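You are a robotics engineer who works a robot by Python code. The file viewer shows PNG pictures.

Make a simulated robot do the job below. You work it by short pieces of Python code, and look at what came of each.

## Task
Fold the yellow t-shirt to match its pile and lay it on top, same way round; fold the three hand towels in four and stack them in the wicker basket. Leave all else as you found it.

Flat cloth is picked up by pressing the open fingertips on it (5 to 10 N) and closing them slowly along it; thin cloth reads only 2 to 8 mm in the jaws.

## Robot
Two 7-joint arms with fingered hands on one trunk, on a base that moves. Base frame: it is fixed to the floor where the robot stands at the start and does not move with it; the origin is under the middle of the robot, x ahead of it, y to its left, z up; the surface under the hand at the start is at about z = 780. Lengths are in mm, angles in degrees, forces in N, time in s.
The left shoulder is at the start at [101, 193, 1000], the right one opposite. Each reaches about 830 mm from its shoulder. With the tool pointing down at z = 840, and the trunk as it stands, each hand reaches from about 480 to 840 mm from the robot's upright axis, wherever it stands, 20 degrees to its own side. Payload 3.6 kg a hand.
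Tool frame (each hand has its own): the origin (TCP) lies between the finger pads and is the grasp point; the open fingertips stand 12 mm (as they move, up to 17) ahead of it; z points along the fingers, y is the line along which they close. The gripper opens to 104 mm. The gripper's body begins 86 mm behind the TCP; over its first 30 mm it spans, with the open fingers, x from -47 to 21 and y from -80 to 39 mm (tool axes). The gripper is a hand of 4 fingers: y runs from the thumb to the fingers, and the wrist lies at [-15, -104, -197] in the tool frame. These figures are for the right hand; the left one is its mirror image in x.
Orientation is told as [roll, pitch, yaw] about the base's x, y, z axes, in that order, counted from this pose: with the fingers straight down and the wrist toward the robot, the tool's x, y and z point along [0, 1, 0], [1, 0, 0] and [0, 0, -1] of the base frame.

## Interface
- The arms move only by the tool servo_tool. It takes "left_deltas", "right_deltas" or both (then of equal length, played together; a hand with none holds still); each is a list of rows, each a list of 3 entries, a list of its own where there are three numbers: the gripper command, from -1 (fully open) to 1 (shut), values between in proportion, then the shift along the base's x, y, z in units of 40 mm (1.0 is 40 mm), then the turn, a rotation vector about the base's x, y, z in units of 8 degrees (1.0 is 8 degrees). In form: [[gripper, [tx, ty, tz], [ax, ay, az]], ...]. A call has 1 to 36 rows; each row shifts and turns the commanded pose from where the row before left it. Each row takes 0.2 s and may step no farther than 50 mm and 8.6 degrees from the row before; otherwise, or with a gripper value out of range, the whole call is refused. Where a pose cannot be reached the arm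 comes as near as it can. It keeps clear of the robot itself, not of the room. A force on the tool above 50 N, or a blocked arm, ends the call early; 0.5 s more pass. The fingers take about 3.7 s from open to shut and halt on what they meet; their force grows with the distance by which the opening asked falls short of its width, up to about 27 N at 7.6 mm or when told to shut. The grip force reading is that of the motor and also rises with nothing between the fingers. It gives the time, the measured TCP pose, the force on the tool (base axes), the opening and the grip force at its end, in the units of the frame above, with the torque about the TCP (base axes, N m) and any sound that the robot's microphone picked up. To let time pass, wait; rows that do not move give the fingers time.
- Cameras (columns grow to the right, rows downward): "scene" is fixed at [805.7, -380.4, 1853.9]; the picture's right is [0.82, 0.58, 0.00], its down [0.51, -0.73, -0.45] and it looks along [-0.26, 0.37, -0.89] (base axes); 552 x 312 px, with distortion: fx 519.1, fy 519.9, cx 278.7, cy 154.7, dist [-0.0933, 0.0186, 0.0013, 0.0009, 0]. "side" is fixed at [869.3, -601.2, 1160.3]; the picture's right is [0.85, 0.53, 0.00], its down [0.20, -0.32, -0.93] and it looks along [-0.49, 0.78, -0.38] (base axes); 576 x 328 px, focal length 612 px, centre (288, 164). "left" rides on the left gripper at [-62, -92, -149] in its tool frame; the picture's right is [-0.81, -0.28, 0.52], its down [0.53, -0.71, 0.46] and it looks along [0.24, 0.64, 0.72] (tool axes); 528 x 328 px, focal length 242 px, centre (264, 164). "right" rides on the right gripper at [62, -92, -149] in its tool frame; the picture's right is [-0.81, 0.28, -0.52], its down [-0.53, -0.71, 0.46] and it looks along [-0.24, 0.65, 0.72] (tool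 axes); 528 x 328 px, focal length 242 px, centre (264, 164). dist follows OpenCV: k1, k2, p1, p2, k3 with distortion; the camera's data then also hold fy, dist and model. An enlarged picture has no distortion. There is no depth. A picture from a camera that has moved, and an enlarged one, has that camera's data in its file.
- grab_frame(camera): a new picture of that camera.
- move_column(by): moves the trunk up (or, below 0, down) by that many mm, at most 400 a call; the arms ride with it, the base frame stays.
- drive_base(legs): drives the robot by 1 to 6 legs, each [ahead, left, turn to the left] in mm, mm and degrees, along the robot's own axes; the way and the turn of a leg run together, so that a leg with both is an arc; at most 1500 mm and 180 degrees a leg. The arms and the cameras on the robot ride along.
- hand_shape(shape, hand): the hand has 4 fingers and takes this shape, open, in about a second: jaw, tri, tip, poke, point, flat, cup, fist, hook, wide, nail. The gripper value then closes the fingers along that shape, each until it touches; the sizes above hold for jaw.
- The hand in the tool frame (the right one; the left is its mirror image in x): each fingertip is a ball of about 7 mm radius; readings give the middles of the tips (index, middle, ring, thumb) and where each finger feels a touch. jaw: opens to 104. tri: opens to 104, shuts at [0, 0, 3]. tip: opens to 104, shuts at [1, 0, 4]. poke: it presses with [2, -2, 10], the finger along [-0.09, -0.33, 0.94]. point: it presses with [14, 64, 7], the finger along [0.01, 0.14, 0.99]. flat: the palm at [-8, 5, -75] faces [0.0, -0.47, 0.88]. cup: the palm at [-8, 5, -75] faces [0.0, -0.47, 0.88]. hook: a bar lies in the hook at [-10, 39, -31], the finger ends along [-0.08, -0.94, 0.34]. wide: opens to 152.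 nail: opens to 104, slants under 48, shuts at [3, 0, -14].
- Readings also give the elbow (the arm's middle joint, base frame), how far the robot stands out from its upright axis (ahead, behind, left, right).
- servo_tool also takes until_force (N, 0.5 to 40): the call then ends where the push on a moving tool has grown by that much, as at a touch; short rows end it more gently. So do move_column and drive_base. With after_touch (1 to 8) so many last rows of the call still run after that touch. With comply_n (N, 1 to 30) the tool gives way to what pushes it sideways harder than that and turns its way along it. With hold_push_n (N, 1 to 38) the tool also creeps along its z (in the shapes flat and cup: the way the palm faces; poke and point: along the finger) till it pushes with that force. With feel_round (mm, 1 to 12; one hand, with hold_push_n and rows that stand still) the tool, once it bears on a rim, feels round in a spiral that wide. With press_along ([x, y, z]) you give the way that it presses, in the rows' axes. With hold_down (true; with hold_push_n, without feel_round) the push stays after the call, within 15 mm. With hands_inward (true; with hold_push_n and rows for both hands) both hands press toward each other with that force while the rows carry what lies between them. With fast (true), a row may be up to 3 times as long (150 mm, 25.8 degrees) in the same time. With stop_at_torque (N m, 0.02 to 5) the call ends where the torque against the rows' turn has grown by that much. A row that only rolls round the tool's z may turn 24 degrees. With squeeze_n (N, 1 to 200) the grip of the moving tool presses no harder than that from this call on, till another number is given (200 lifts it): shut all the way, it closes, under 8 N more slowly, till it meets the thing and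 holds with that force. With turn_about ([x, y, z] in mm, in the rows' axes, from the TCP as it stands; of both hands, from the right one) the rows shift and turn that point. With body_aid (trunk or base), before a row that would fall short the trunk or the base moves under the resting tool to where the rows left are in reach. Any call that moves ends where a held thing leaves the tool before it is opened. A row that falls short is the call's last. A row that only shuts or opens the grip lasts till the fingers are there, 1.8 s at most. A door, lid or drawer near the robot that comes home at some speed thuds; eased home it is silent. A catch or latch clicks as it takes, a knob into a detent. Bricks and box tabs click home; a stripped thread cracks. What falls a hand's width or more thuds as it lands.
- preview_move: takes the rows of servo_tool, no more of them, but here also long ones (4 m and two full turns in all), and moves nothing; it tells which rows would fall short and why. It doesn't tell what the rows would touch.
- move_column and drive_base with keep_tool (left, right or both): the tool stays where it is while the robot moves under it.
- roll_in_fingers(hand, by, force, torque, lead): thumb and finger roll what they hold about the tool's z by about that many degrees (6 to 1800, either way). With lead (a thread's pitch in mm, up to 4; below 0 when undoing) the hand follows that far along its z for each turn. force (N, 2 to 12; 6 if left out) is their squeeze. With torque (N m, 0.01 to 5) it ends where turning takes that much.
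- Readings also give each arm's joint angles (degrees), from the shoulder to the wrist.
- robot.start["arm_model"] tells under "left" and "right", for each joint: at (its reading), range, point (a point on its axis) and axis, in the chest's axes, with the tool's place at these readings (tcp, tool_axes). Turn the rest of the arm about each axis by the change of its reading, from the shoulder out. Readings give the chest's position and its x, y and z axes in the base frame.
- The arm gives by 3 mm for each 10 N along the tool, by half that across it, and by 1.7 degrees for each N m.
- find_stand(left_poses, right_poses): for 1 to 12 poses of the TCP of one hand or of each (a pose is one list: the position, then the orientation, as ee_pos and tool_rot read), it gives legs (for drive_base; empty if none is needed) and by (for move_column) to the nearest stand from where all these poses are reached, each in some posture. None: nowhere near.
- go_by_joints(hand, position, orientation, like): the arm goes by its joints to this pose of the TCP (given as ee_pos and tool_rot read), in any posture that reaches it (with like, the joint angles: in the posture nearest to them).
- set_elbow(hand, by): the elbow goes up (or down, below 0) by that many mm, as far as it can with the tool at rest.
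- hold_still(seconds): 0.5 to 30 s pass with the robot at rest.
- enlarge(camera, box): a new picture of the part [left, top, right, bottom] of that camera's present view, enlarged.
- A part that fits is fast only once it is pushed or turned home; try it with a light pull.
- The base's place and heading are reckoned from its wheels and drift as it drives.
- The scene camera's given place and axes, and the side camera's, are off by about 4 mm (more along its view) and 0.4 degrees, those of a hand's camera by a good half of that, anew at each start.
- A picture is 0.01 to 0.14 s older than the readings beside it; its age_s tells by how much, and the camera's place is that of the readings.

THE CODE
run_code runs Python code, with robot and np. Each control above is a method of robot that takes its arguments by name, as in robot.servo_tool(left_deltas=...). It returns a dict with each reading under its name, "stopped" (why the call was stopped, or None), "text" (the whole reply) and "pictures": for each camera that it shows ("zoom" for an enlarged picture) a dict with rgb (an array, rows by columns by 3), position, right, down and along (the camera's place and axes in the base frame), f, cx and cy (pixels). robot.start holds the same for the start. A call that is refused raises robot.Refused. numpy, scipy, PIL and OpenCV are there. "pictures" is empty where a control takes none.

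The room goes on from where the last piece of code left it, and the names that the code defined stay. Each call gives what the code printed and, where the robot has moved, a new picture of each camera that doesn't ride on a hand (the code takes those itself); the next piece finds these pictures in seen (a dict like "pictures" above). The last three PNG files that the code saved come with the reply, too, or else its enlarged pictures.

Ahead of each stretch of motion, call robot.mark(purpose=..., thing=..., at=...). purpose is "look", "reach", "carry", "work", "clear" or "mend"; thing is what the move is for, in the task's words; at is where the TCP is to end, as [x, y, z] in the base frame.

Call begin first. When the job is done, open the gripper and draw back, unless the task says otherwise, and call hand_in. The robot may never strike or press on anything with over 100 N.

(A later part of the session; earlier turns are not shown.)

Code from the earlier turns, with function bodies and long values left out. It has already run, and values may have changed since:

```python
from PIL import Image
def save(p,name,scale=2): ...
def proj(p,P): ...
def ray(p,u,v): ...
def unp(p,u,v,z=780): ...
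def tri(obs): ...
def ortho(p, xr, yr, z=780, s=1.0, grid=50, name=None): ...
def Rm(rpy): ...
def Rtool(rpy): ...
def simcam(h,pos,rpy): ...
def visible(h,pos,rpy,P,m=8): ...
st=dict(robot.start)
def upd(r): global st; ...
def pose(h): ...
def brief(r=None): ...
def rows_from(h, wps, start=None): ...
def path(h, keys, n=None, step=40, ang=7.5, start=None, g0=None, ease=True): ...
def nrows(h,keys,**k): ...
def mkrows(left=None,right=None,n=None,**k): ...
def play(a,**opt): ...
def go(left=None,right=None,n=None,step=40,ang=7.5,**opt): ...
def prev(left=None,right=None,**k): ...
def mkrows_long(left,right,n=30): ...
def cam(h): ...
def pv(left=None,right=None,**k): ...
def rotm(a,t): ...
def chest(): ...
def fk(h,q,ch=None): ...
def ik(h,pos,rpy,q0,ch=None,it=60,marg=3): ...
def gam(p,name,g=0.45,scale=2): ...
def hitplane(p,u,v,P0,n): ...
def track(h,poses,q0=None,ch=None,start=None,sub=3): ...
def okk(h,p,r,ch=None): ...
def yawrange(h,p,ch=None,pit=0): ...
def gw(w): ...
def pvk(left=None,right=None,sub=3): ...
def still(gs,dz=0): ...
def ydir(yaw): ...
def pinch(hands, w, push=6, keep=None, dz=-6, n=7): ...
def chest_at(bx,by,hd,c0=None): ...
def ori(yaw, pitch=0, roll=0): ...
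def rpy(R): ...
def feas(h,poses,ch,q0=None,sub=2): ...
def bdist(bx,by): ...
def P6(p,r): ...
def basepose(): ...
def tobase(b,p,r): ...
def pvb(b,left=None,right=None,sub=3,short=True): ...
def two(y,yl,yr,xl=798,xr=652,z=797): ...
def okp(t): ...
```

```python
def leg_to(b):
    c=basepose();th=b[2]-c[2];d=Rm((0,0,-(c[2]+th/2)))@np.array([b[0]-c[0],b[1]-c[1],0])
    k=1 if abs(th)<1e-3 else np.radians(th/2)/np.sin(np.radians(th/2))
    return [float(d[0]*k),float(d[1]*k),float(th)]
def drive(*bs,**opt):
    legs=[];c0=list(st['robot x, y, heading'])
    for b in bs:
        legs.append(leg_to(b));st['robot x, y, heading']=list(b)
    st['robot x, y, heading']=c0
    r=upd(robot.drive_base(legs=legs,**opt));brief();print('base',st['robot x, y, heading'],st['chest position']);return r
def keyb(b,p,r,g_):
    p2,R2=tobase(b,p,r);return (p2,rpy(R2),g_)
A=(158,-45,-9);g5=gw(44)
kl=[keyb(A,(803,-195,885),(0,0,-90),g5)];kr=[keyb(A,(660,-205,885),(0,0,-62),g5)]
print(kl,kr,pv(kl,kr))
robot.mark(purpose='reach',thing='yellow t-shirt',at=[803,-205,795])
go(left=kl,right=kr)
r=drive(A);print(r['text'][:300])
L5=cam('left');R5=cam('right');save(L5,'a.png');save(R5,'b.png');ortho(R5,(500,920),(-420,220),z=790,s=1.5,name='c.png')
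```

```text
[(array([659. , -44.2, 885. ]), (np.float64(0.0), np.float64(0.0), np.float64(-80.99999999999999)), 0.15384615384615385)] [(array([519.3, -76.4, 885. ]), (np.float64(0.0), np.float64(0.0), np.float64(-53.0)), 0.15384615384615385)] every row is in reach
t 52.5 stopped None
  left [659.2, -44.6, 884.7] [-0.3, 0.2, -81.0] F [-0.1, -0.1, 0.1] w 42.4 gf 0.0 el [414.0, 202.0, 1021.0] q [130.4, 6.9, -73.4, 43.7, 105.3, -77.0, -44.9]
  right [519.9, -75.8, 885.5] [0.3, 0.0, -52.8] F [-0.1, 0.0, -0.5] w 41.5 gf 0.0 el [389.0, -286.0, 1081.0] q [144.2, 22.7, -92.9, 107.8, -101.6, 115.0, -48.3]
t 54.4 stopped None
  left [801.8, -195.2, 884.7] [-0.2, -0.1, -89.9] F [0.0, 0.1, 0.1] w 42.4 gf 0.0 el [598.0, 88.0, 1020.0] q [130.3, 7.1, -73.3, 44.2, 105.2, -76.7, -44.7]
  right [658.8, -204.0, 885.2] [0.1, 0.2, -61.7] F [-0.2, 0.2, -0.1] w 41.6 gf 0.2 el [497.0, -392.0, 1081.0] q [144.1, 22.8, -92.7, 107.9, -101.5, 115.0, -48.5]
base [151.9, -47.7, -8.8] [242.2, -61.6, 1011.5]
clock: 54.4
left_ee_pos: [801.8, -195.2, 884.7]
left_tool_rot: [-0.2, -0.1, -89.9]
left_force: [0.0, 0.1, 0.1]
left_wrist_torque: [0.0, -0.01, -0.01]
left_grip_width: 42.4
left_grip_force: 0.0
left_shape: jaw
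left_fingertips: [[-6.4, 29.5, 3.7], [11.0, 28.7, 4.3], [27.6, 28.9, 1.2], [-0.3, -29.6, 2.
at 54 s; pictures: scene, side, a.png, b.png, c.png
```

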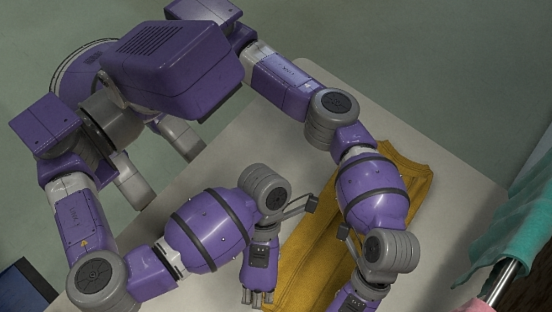

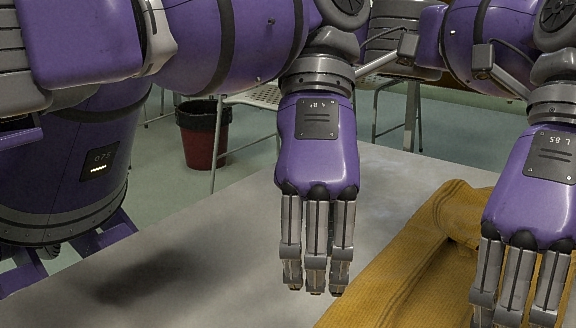

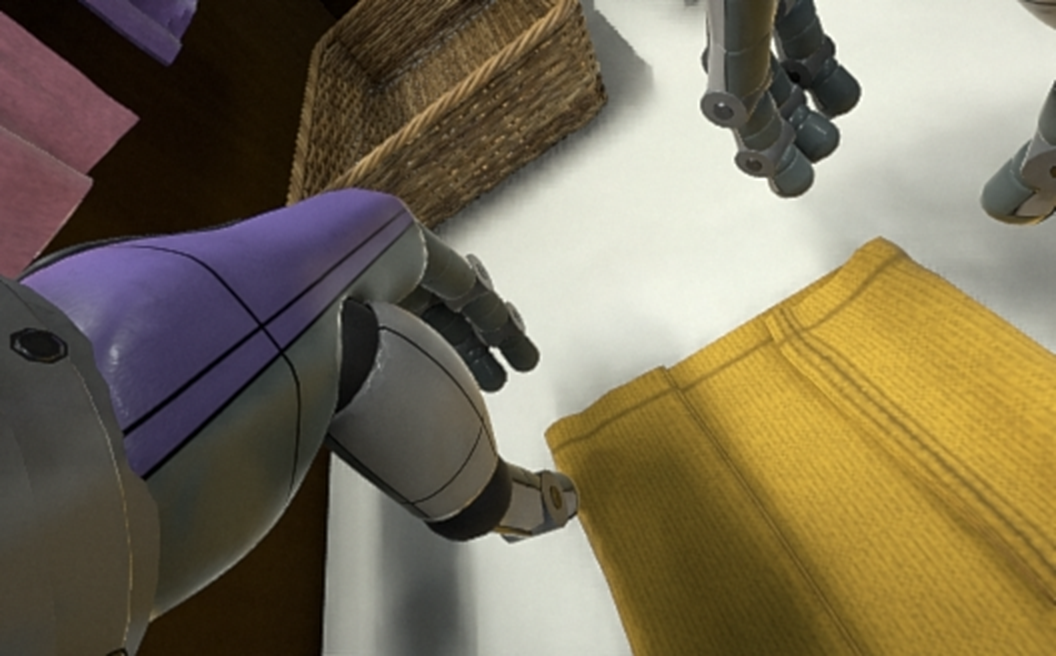

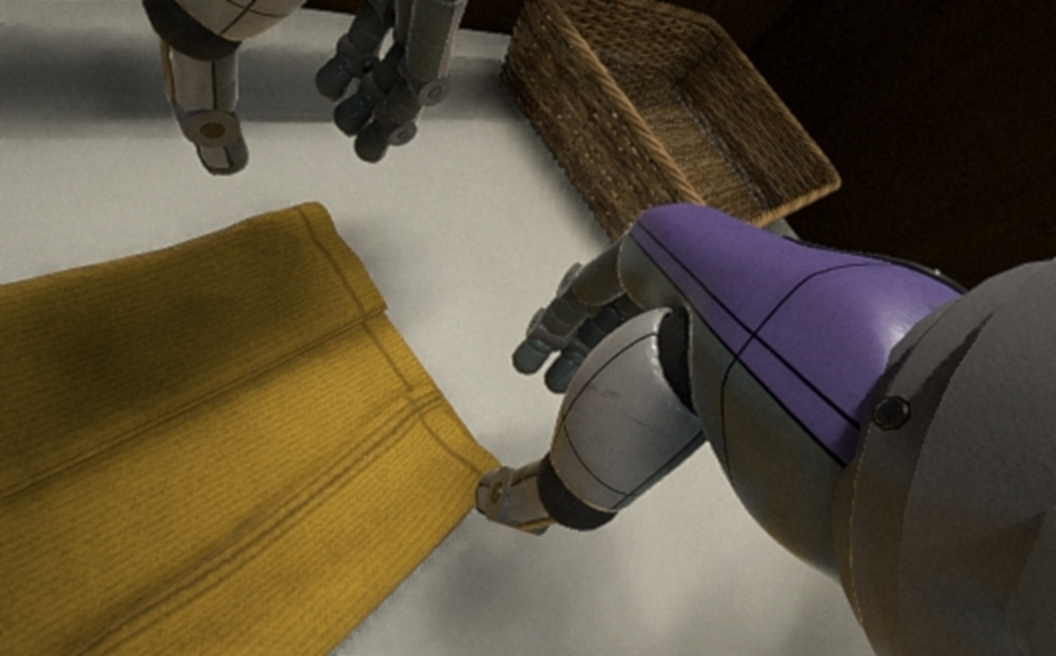

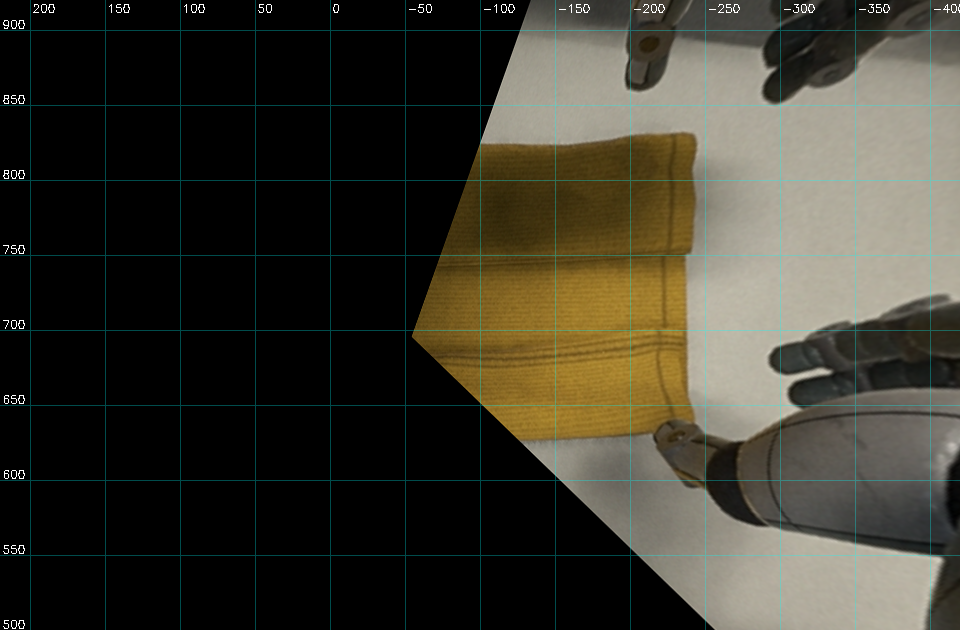

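```python
kl=[((803,-202,810),(0,0,-90),g5)];kr=[((663,-203,810),(0,0,-62),g5)]
print(pv(kl,kr))
go(left=kl,right=kr,step=30)
pinch(['left','right'],44,push=7,keep={'left':-1,'right':-1},dz=-7,n=9)
Lp=cam('left');Rp=cam('right');save(Lp,'a.png');save(Rp,'b.png')
```

```text
every row is in reach
t 55.5 stopped None
  left [803.5, -202.6, 809.8] [-0.2, 0.0, -89.9] F [-0.1, 0.0, 0.2] w 42.4 gf 0.0 el [598.0, 88.0, 980.0] q [122.9, 7.1, -74.9, 45.4, 102.8, -70.4, -47.2]
  right [663.8, -202.8, 809.2] [0.0, 0.1, -62.2] F [-0.3, 0.1, -0.2] w 41.6 gf 0.1 el [504.0, -380.0, 1081.0] q [145.1, 20.1, -108.1, 108.6, -102.5, 101.7, -41.4]
t 59.6 stopped None
  left [803.4, -183.2, 795.5] [0.1, -0.3, -89.9] F [0.9, -0.9, 5.9] w 5.4 gf 26.8 el [599.0, 110.0, 968.0] q [120.5, 11.0, -74.2, 50.1, 101.6, -69.6, -47.3]
  right [655.4, -185.3, 794.4] [0.4, -0.2, -62.1] F [0.9, -1.2, 8.7] w 9.6 gf 27.3 el [512.0, -366.0, 1072.0] q [143.1, 17.3, -108.2, 109.1, -103.2, 102.2, -37.6]
left [[-12.2, 9.9, 4.1], [10.2, 8.5, 2.6], [28.1, 5.1, -0.4], [-1.9, -0.5, -0.6]]
right [[5.2, 12.7, 3.2], [-11.2, 10.6, 2.5], [-28.4, 8.1, 0.8], [2.2, -2.2, -1.1]]
at 60 s; pictures: scene, side, a.png, b.png
```

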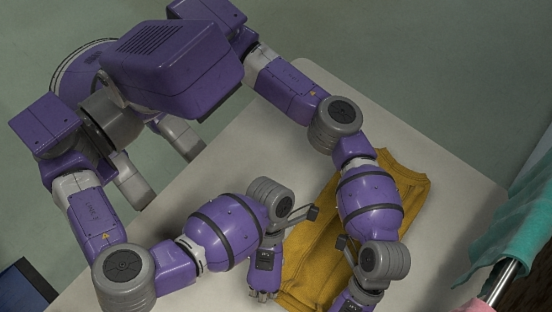

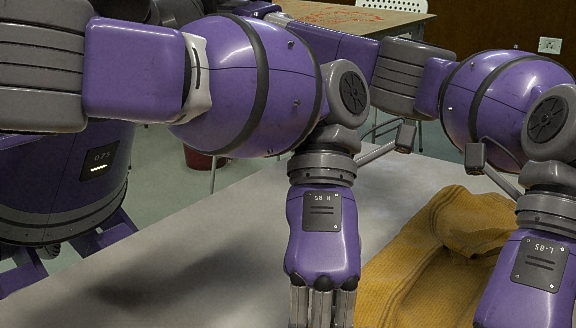

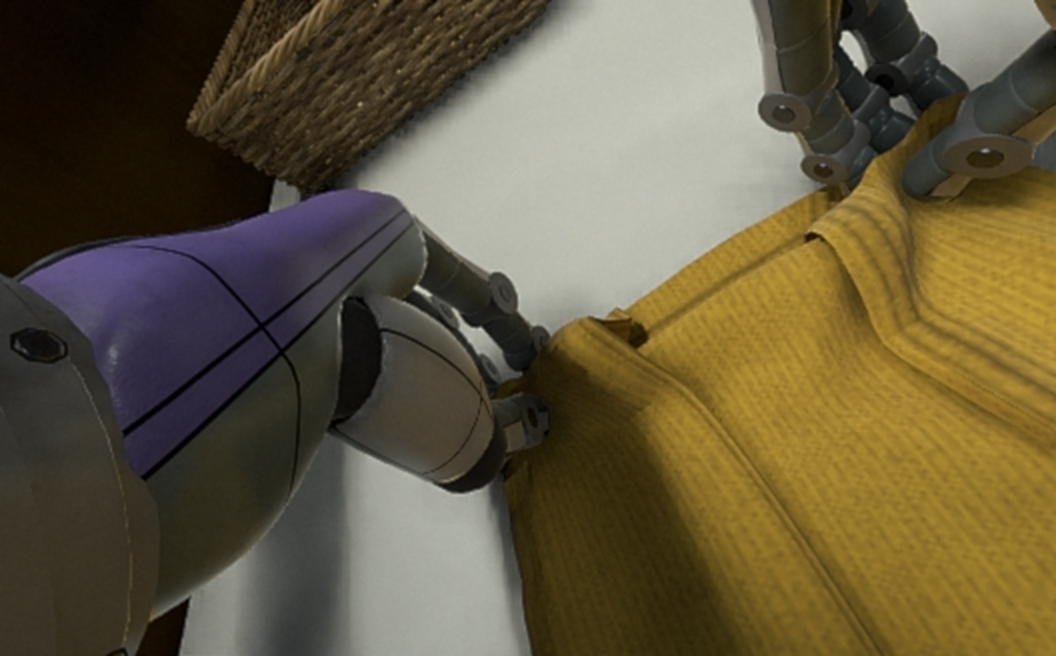

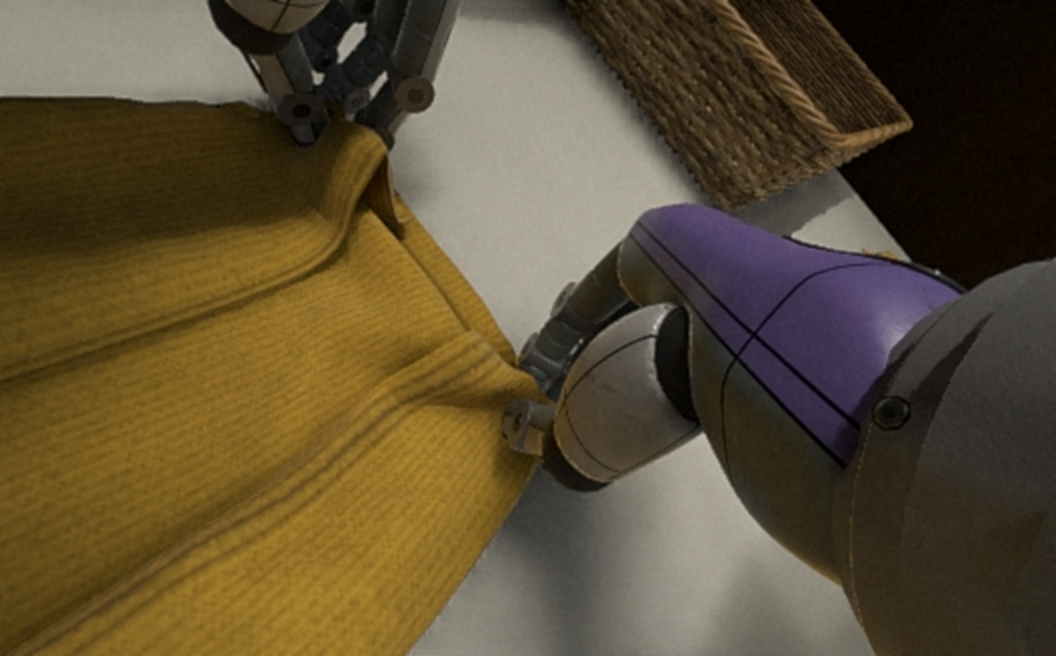

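```python
robot.mark(purpose='work',thing='yellow t-shirt',at=[795,195,825])
kl=[((803,-180,825),(0,0,-90),1),((802,-150,885),(0,-4,-90),1),((800,-92,938),(0,0,-90),1)]
kr=[((656,-182,825),(0,0,-62),1),((654,-152,885),(0,0,-62),1),((652,-94,938),(0,0,-62),1)]
kl[1]=((802,-150,885),(0,0,-90),1)
print(pv(kl,kr))
```

```text
every row is in reach
at 60 s; pictures: scene, side
```

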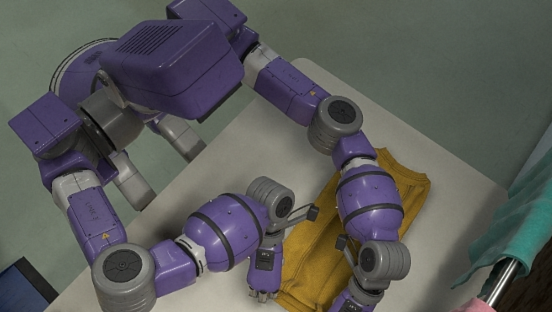

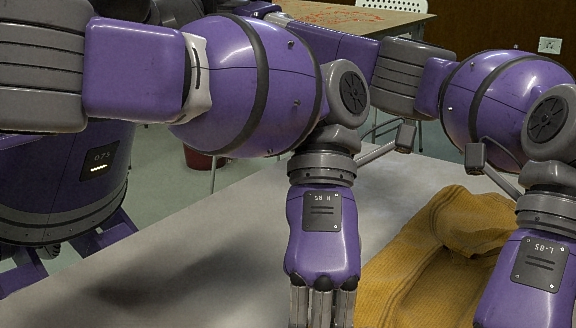

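```python
go(left=kl,right=kr,step=20)
Lp=cam('left');Rp=cam('right');save(Lp,'a.png');save(Rp,'b.png')
```

```text
t 62.5 stopped None
  left [799.9, -91.2, 933.6] [-0.1, 0.4, -89.9] F [-0.2, -0.3, 0.0] w 1.5 gf 26.7 el [596.0, 173.0, 1033.0] q [132.3, 22.5, -69.2, 57.0, 107.1, -85.0, -43.6]
  right [650.7, -94.0, 934.1] [-0.3, 0.2, -62.1] F [0.0, -0.3, -0.6] w 6.9 gf 26.3 el [501.9, -284.0, 1150.0] q [157.4, 2.9, -97.5, 92.7, -85.2, 111.3, -44.1]
at 63 s; pictures: scene, side, a.png, b.png
```

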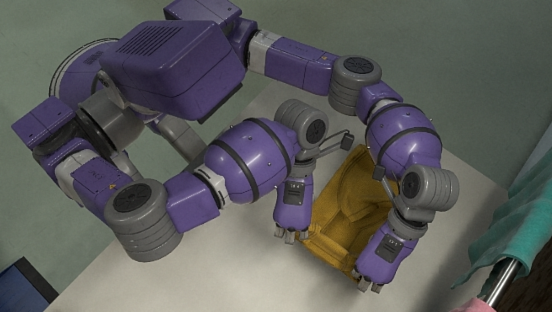

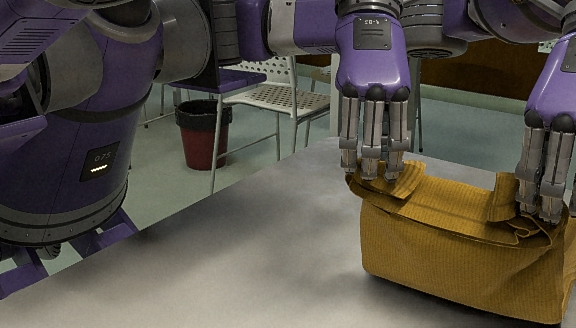

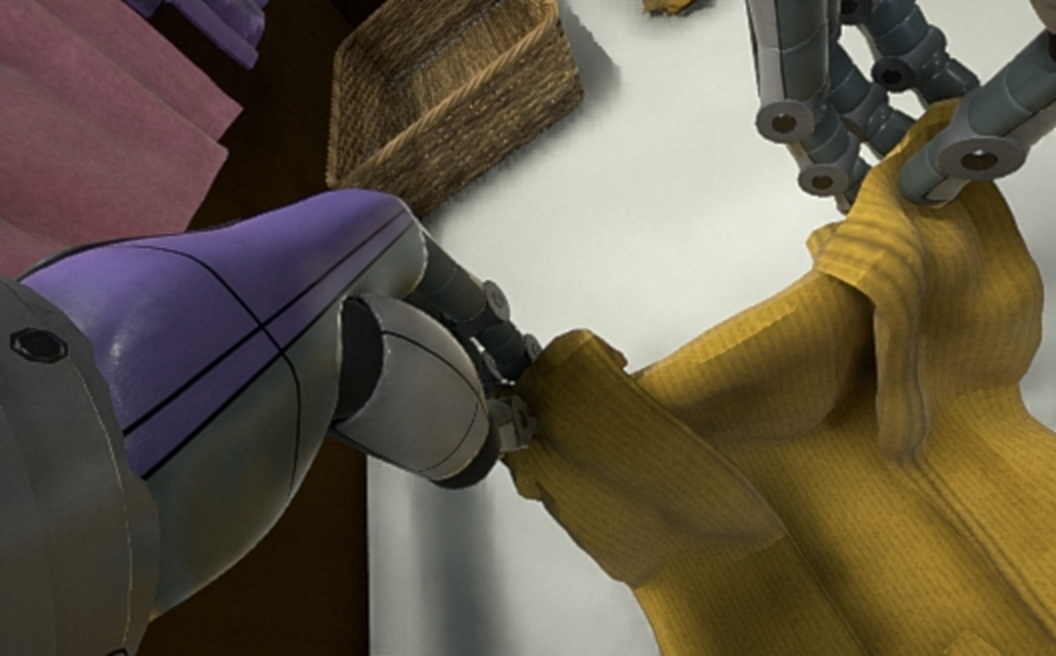

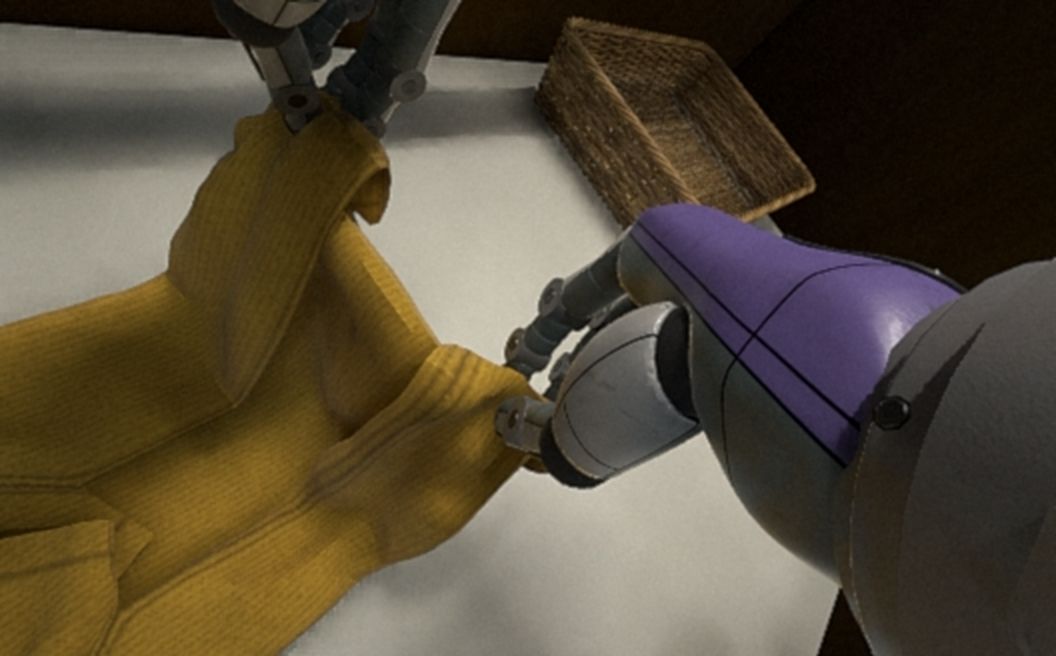

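```python
c=basepose()
r=drive((c[0]-2,c[1]+200,c[2]));print([l for l in r['text'].split('\n') if 'sound' in l or 'bump' in l])
Lp=cam('left');Rp=cam('right');save(Lp,'a.png');save(Rp,'b.png')
ortho(cam('scene'),(500,920),(-320,320),z=795,s=1.5,name='c.png')
```

```text
t 65.7 stopped None
  left [798.8, 109.1, 933.7] [-0.1, 0.4, -89.8] F [-0.1, -0.2, 0.0] w 1.5 gf 27.2 el [595.0, 373.0, 1033.0] q [132.4, 22.5, -69.2, 56.9, 107.1, -85.1, -43.6]
  right [649.9, 106.0, 934.3] [-0.3, 0.3, -62.0] F [0.0, -0.5, -0.2] w 6.9 gf 27.5 el [501.0, -84.0, 1150.0] q [157.4, 2.8, -97.5, 92.6, -85.2, 111.3, -44.1]
base [157.9, 150.6, -9.1] [241.4, 137.3, 1011.7]
[]
at 67 s; pictures: scene, side, a.png, b.png, c.png
```

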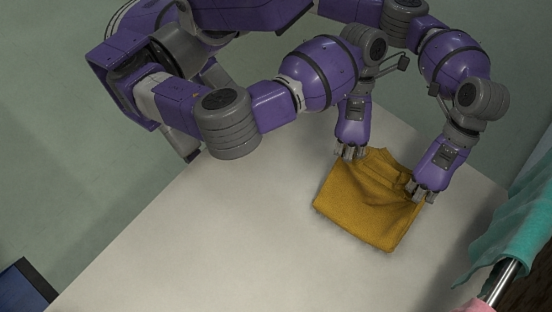

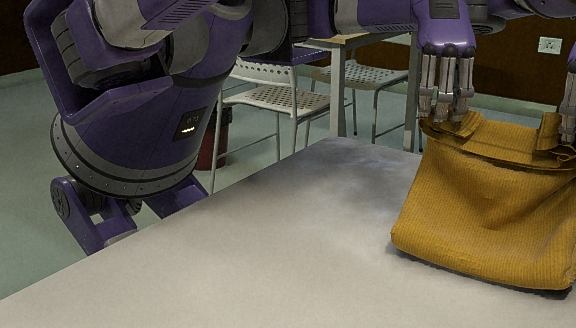

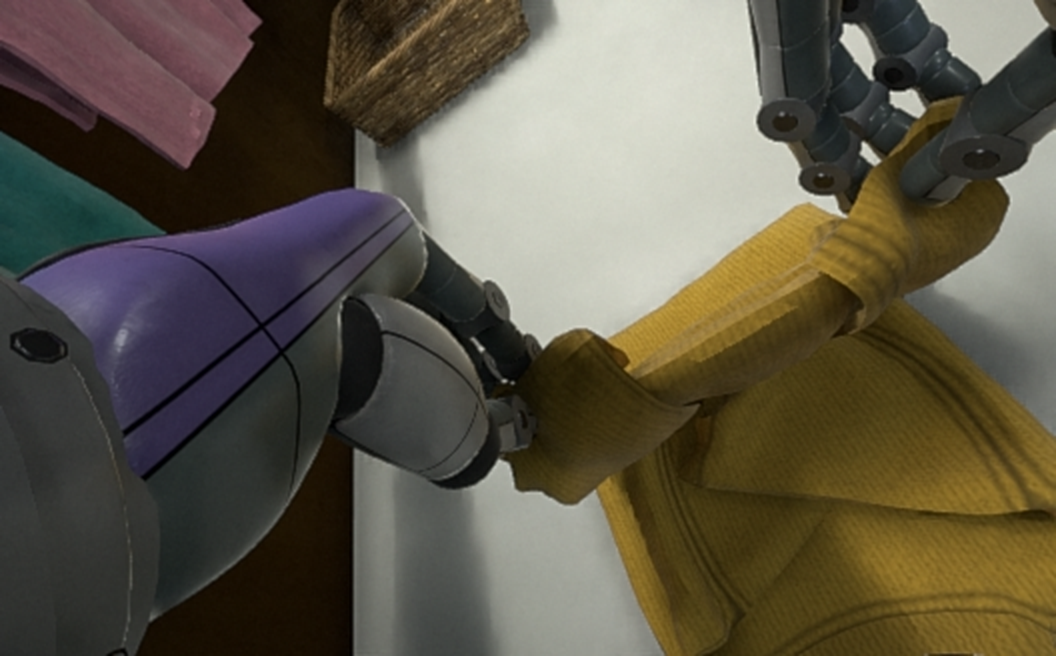

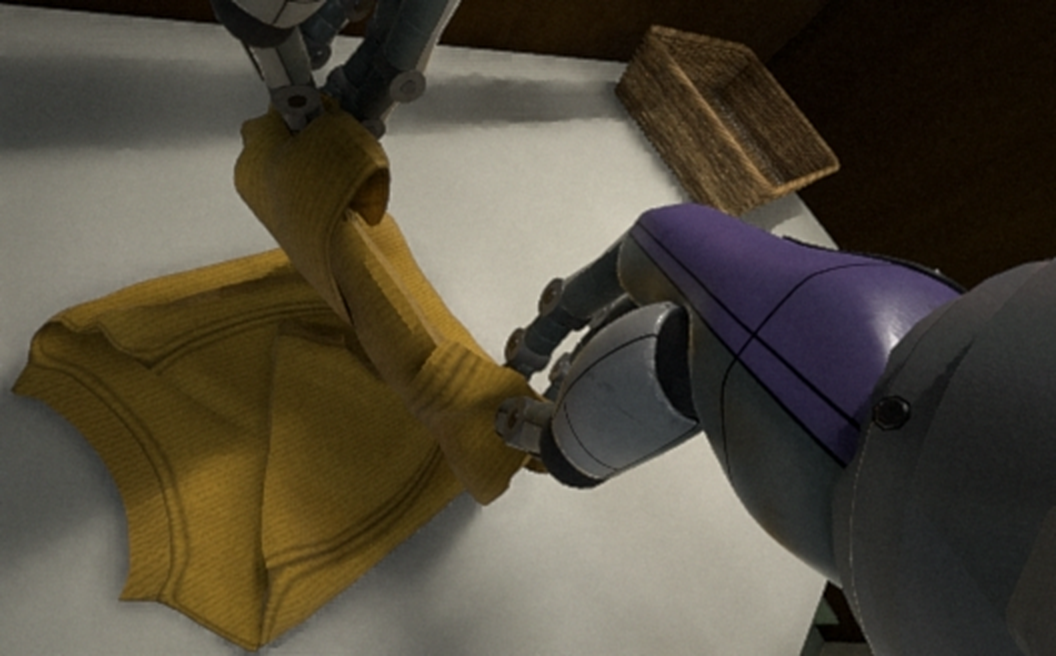

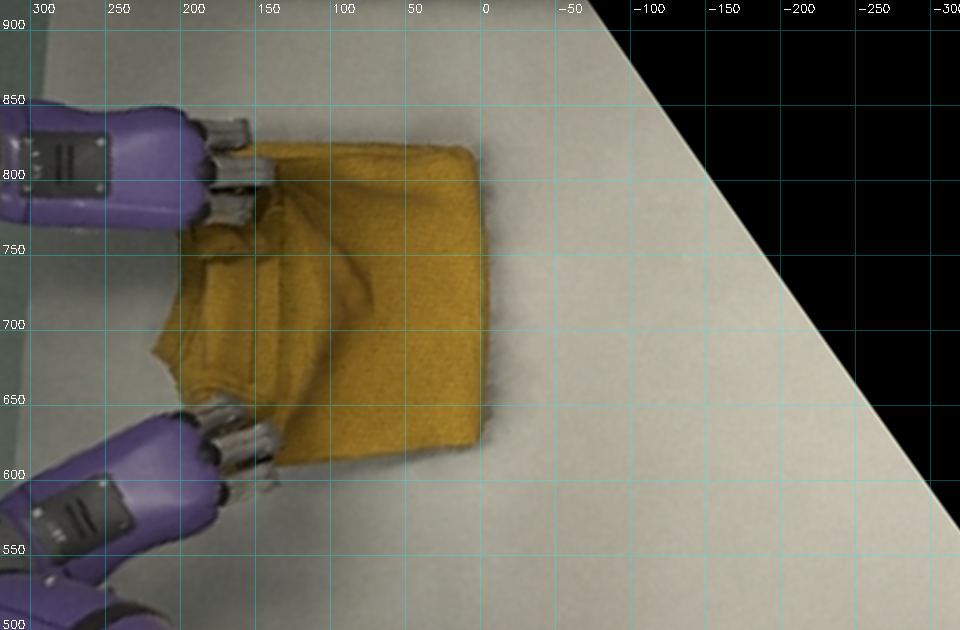

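```python
kl=[((797,148,888),rpy(ori(-90,-15)),1),((796,178,834),rpy(ori(-90,-30)),1)]
kr=[((650,146,888),rpy(ori(-60,-12)),1),((650,176,836),rpy(ori(-58,-25)),1)]
t=pv(kl,kr);print(t)
if okp(t):
    go(left=kl,right=kr,step=18,ang=5)
    Lp=cam('left');Rp=cam('right');save(Lp,'a.png');save(Rp,'b.png')
    ortho(cam('scene'),(500,920),(-320,320),z=800,s=1.5,name='c.png')
```

```text
right hand would fall short: row 5 (row 5: joint 2, 6 at its end (1 is at the shoulder); short by 7.0 mm and 2.0 degrees; no clear posture reaches the last pose from here; it does with the base 71.0 mm ahead and 71.0 to the left; it does with the tool turned by [14.0, -3.0, 4.0] degrees about the base axes; with body_aid the robot looks for a place from which the rows are in reach)
at 67 s; pictures: scene, side
```

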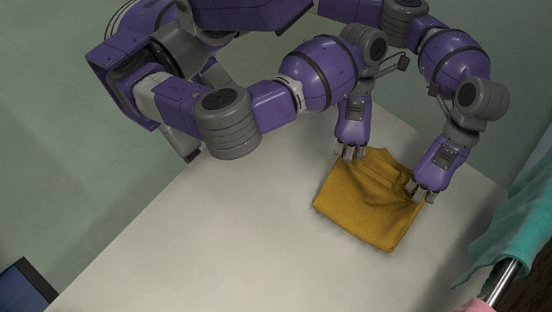

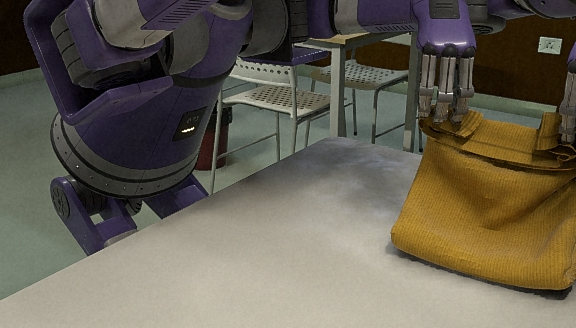

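```python
kr=[((650,146,888),rpy(ori(-60,-8)),1),((650,174,836),rpy(ori(-58,-15)),1)]
kl=[((797,148,888),rpy(ori(-90,-12)),1),((796,176,832),rpy(ori(-90,-25)),1)]
t=pv(kl,kr);print(t)
if okp(t):
    go(left=kl,right=kr,step=18,ang=5)
    Lp=cam('left');Rp=cam('right');save(Lp,'a.png');save(Rp,'b.png')
    ortho(cam('scene'),(500,920),(-320,320),z=800,s=1.5,name='c.png')
```

```text
every row is in reach
t 69.4 stopped None
  left [796.1, 176.4, 832.1] [-0.1, -24.8, -89.8] F [0.3, -0.2, 0.7] w 1.4 gf 26.7 el [551.0, 472.0, 918.0] q [105.2, 40.7, -54.4, 69.6, 120.6, -70.6, -63.8]
  right [650.2, 174.4, 835.6] [0.1, -15.1, -58.0] F [-0.2, -0.8, -0.2] w 6.8 gf 27.0 el [520.0, 21.0, 1083.0] q [146.1, -17.4, -105.9, 85.3, -99.0, 114.8, -35.6]
at 70 s; pictures: scene, side, a.png, b.png, c.png
```

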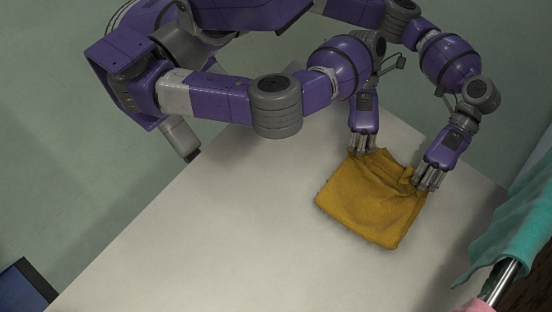

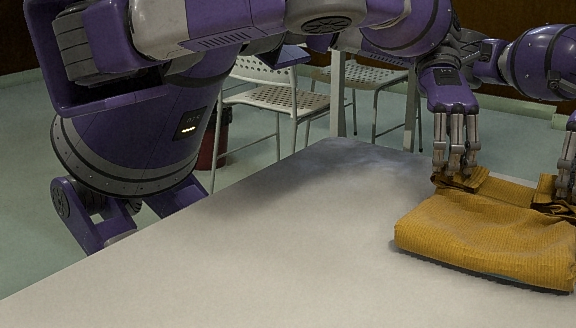

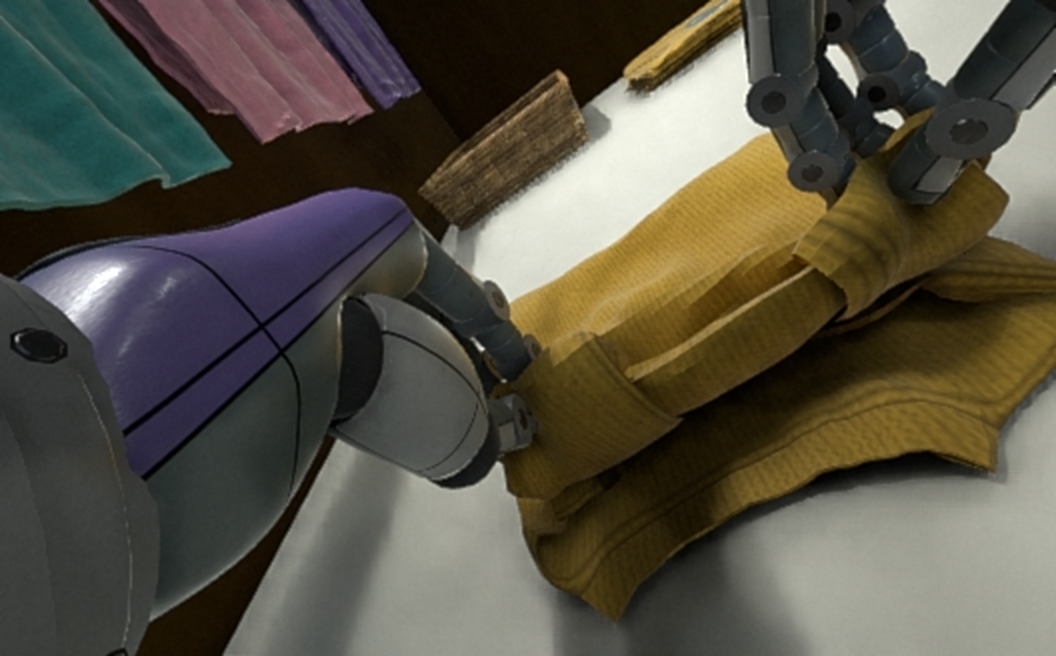

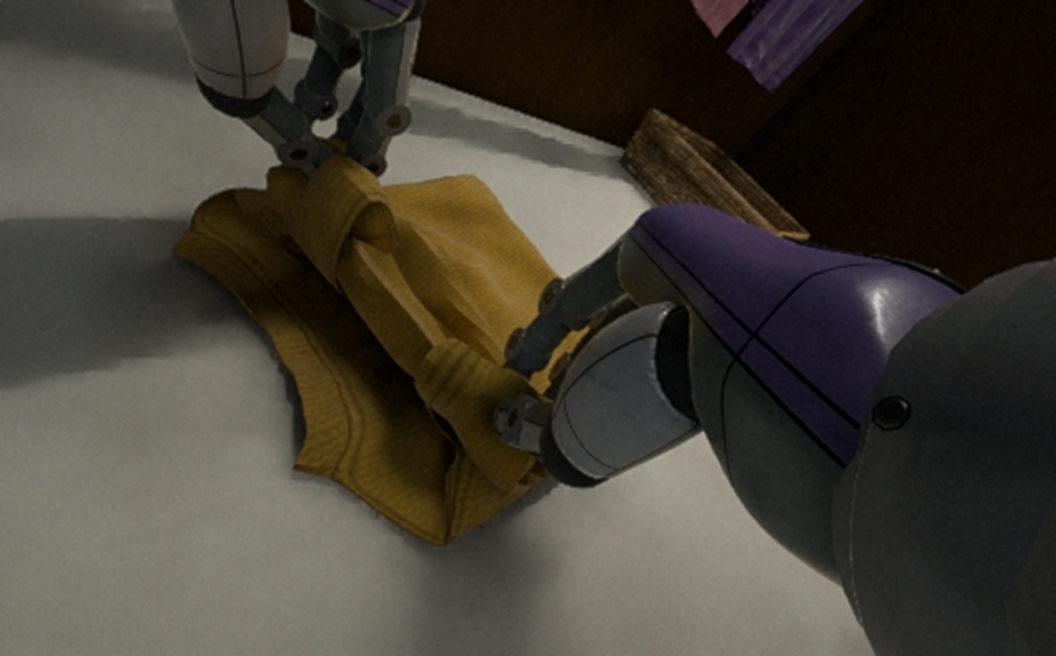

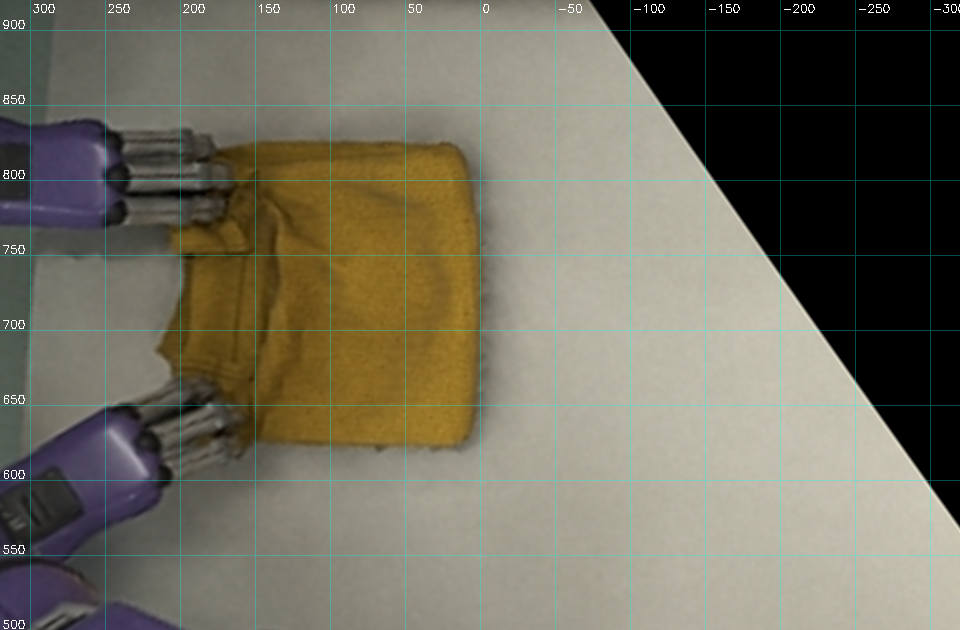

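```python
robot.mark(purpose='clear',thing='yellow t-shirt',at=[795,60,900])
g6=gw(40)
kl=[((796,182,842),rpy(ori(-90,-22)),g6)];kr=[((650,178,846),rpy(ori(-58,-12)),g6)]
go(left=kl,right=kr,n=5)
kl=[((796,172,885),rpy(ori(-90,-12)),g6),((795,50,895),(0,0,-100),gw(50))];kr=[((650,166,888),rpy(ori(-58,-5)),g6),((652,50,895),(0,0,-72),gw(50))]
t=pv(kl,kr);print(t)
go(left=kl,right=kr,step=30)
Lp=cam('left');Rp=cam('right');save(Lp,'a.png');save(Rp,'b.png')
ortho(cam('scene'),(500,920),(-320,320),z=800,s=1.5,name='c.png')
```

```text
t 71.1 stopped None
  left [796.5, 181.7, 841.8] [0.3, -22.3, -90.3] F [0.4, -0.1, 0.5] w 35.8 gf 0.0 el [554.0, 472.1, 928.0] q [107.6, 40.8, -55.2, 69.7, 118.9, -72.5, -62.0]
  right [650.1, 177.6, 846.6] [-0.1, -11.9, -58.0] F [-0.1, -0.5, -0.4] w 37.1 gf 0.0 el [520.0, 13.0, 1088.0] q [146.8, -15.8, -103.4, 85.1, -97.7, 114.3, -37.2]
every row is in reach
t 73.2 stopped None
  left [794.0, 50.1, 895.5] [-0.4, 0.2, -100.0] F [0.3, -0.3, 0.4] w 48.0 gf 0.1 el [599.0, 310.0, 1018.0] q [129.3, 10.9, -67.8, 44.7, 105.8, -86.6, -55.4]
  right [651.0, 49.9, 894.4] [0.1, 0.0, -72.0] F [-0.3, -0.5, -0.1] w 48.7 gf 0.0 el [503.0, -124.0, 1132.0] q [154.0, 9.9, -102.3, 98.5, -86.0, 110.5, -35.3]
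at 73 s; pictures: scene, side, a.png, b.png, c.png
```

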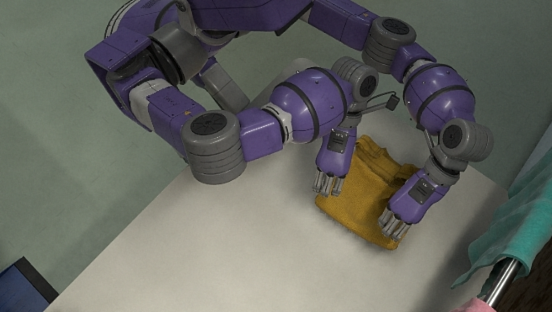

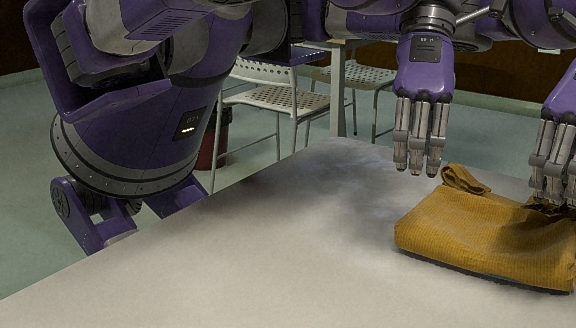

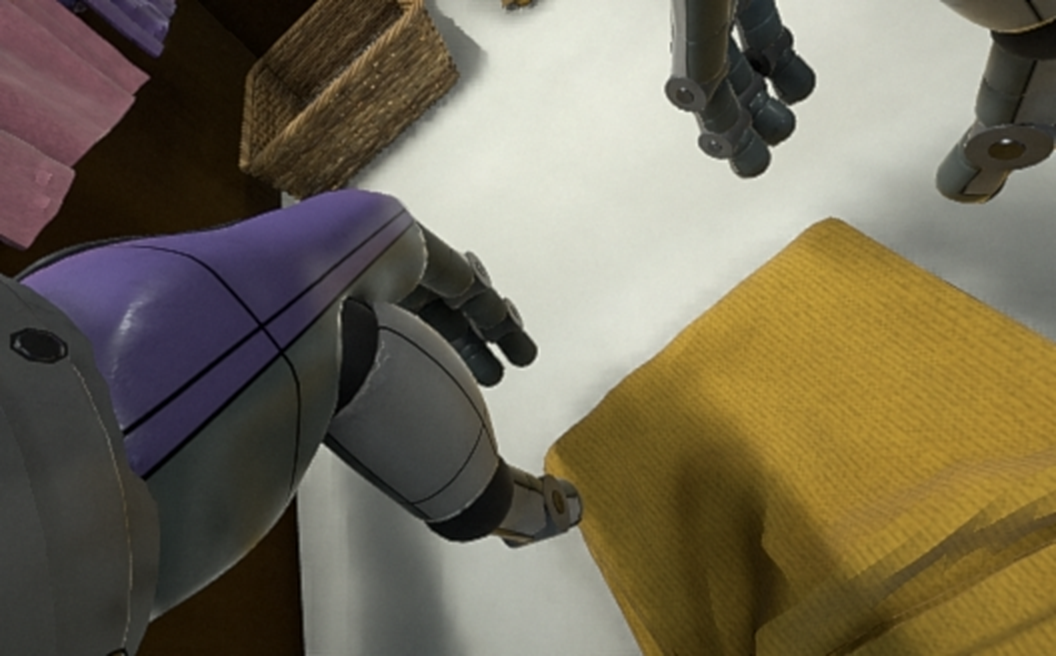

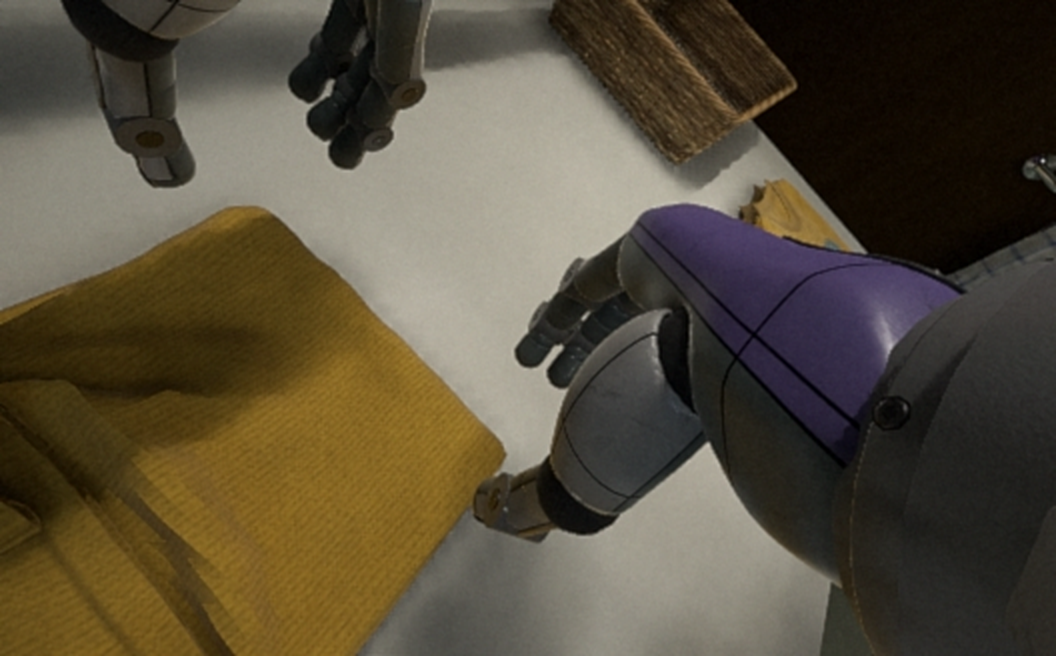

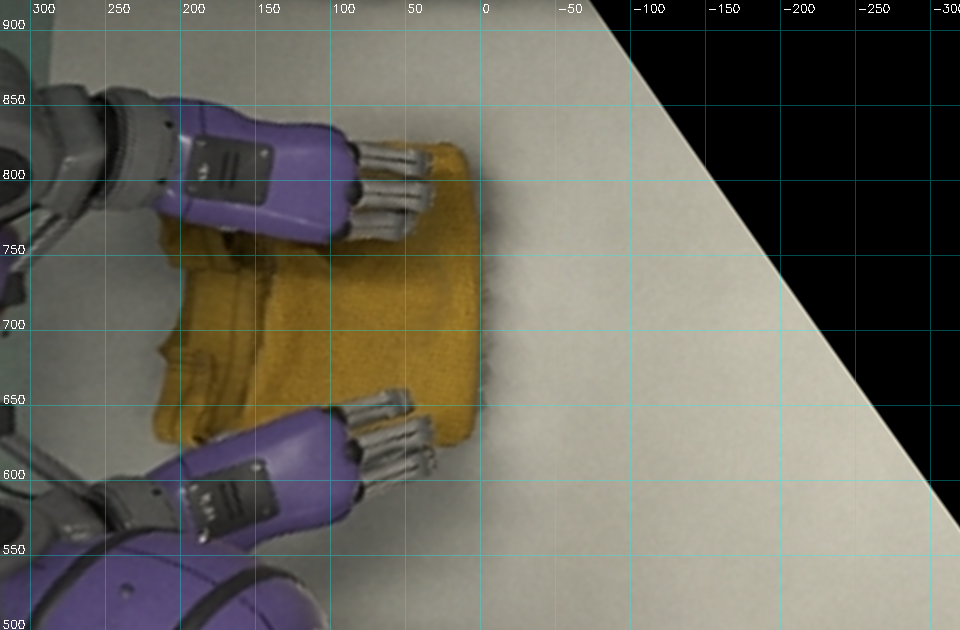

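```python
e=robot.enlarge(camera='side',box=[385,140,576,300]); save(e['pictures']['zoom'],'a.png',2);ZD=e['pictures']['zoom']
e=robot.enlarge(camera='scene',box=[300,120,450,260]); save(e['pictures']['zoom'],'b.png',2);ZS=e['pictures']['zoom']
a=ortho(Lp,(580,880),(-60,260),z=810,s=2);b=ortho(Rp,(580,880),(-60,260),z=810,s=2);Image.fromarray(np.hstack([a,b])).save('c.png')
print(tri([(Lp,830/2,218/2),(Rp,503/2,447/2)]),tri([(Lp,549/2,450/2),(Rp,245/2,207/2)]))
```

```text
(array([636.9,  26.2, 831.6]), [0.34123109544959723, 0.3412310954496505]) (array([812.2,  29.3, 825.7]), [3.8319085772915917, 3.831908577291617])
at 73 s; pictures: a.png, b.png, c.png
```

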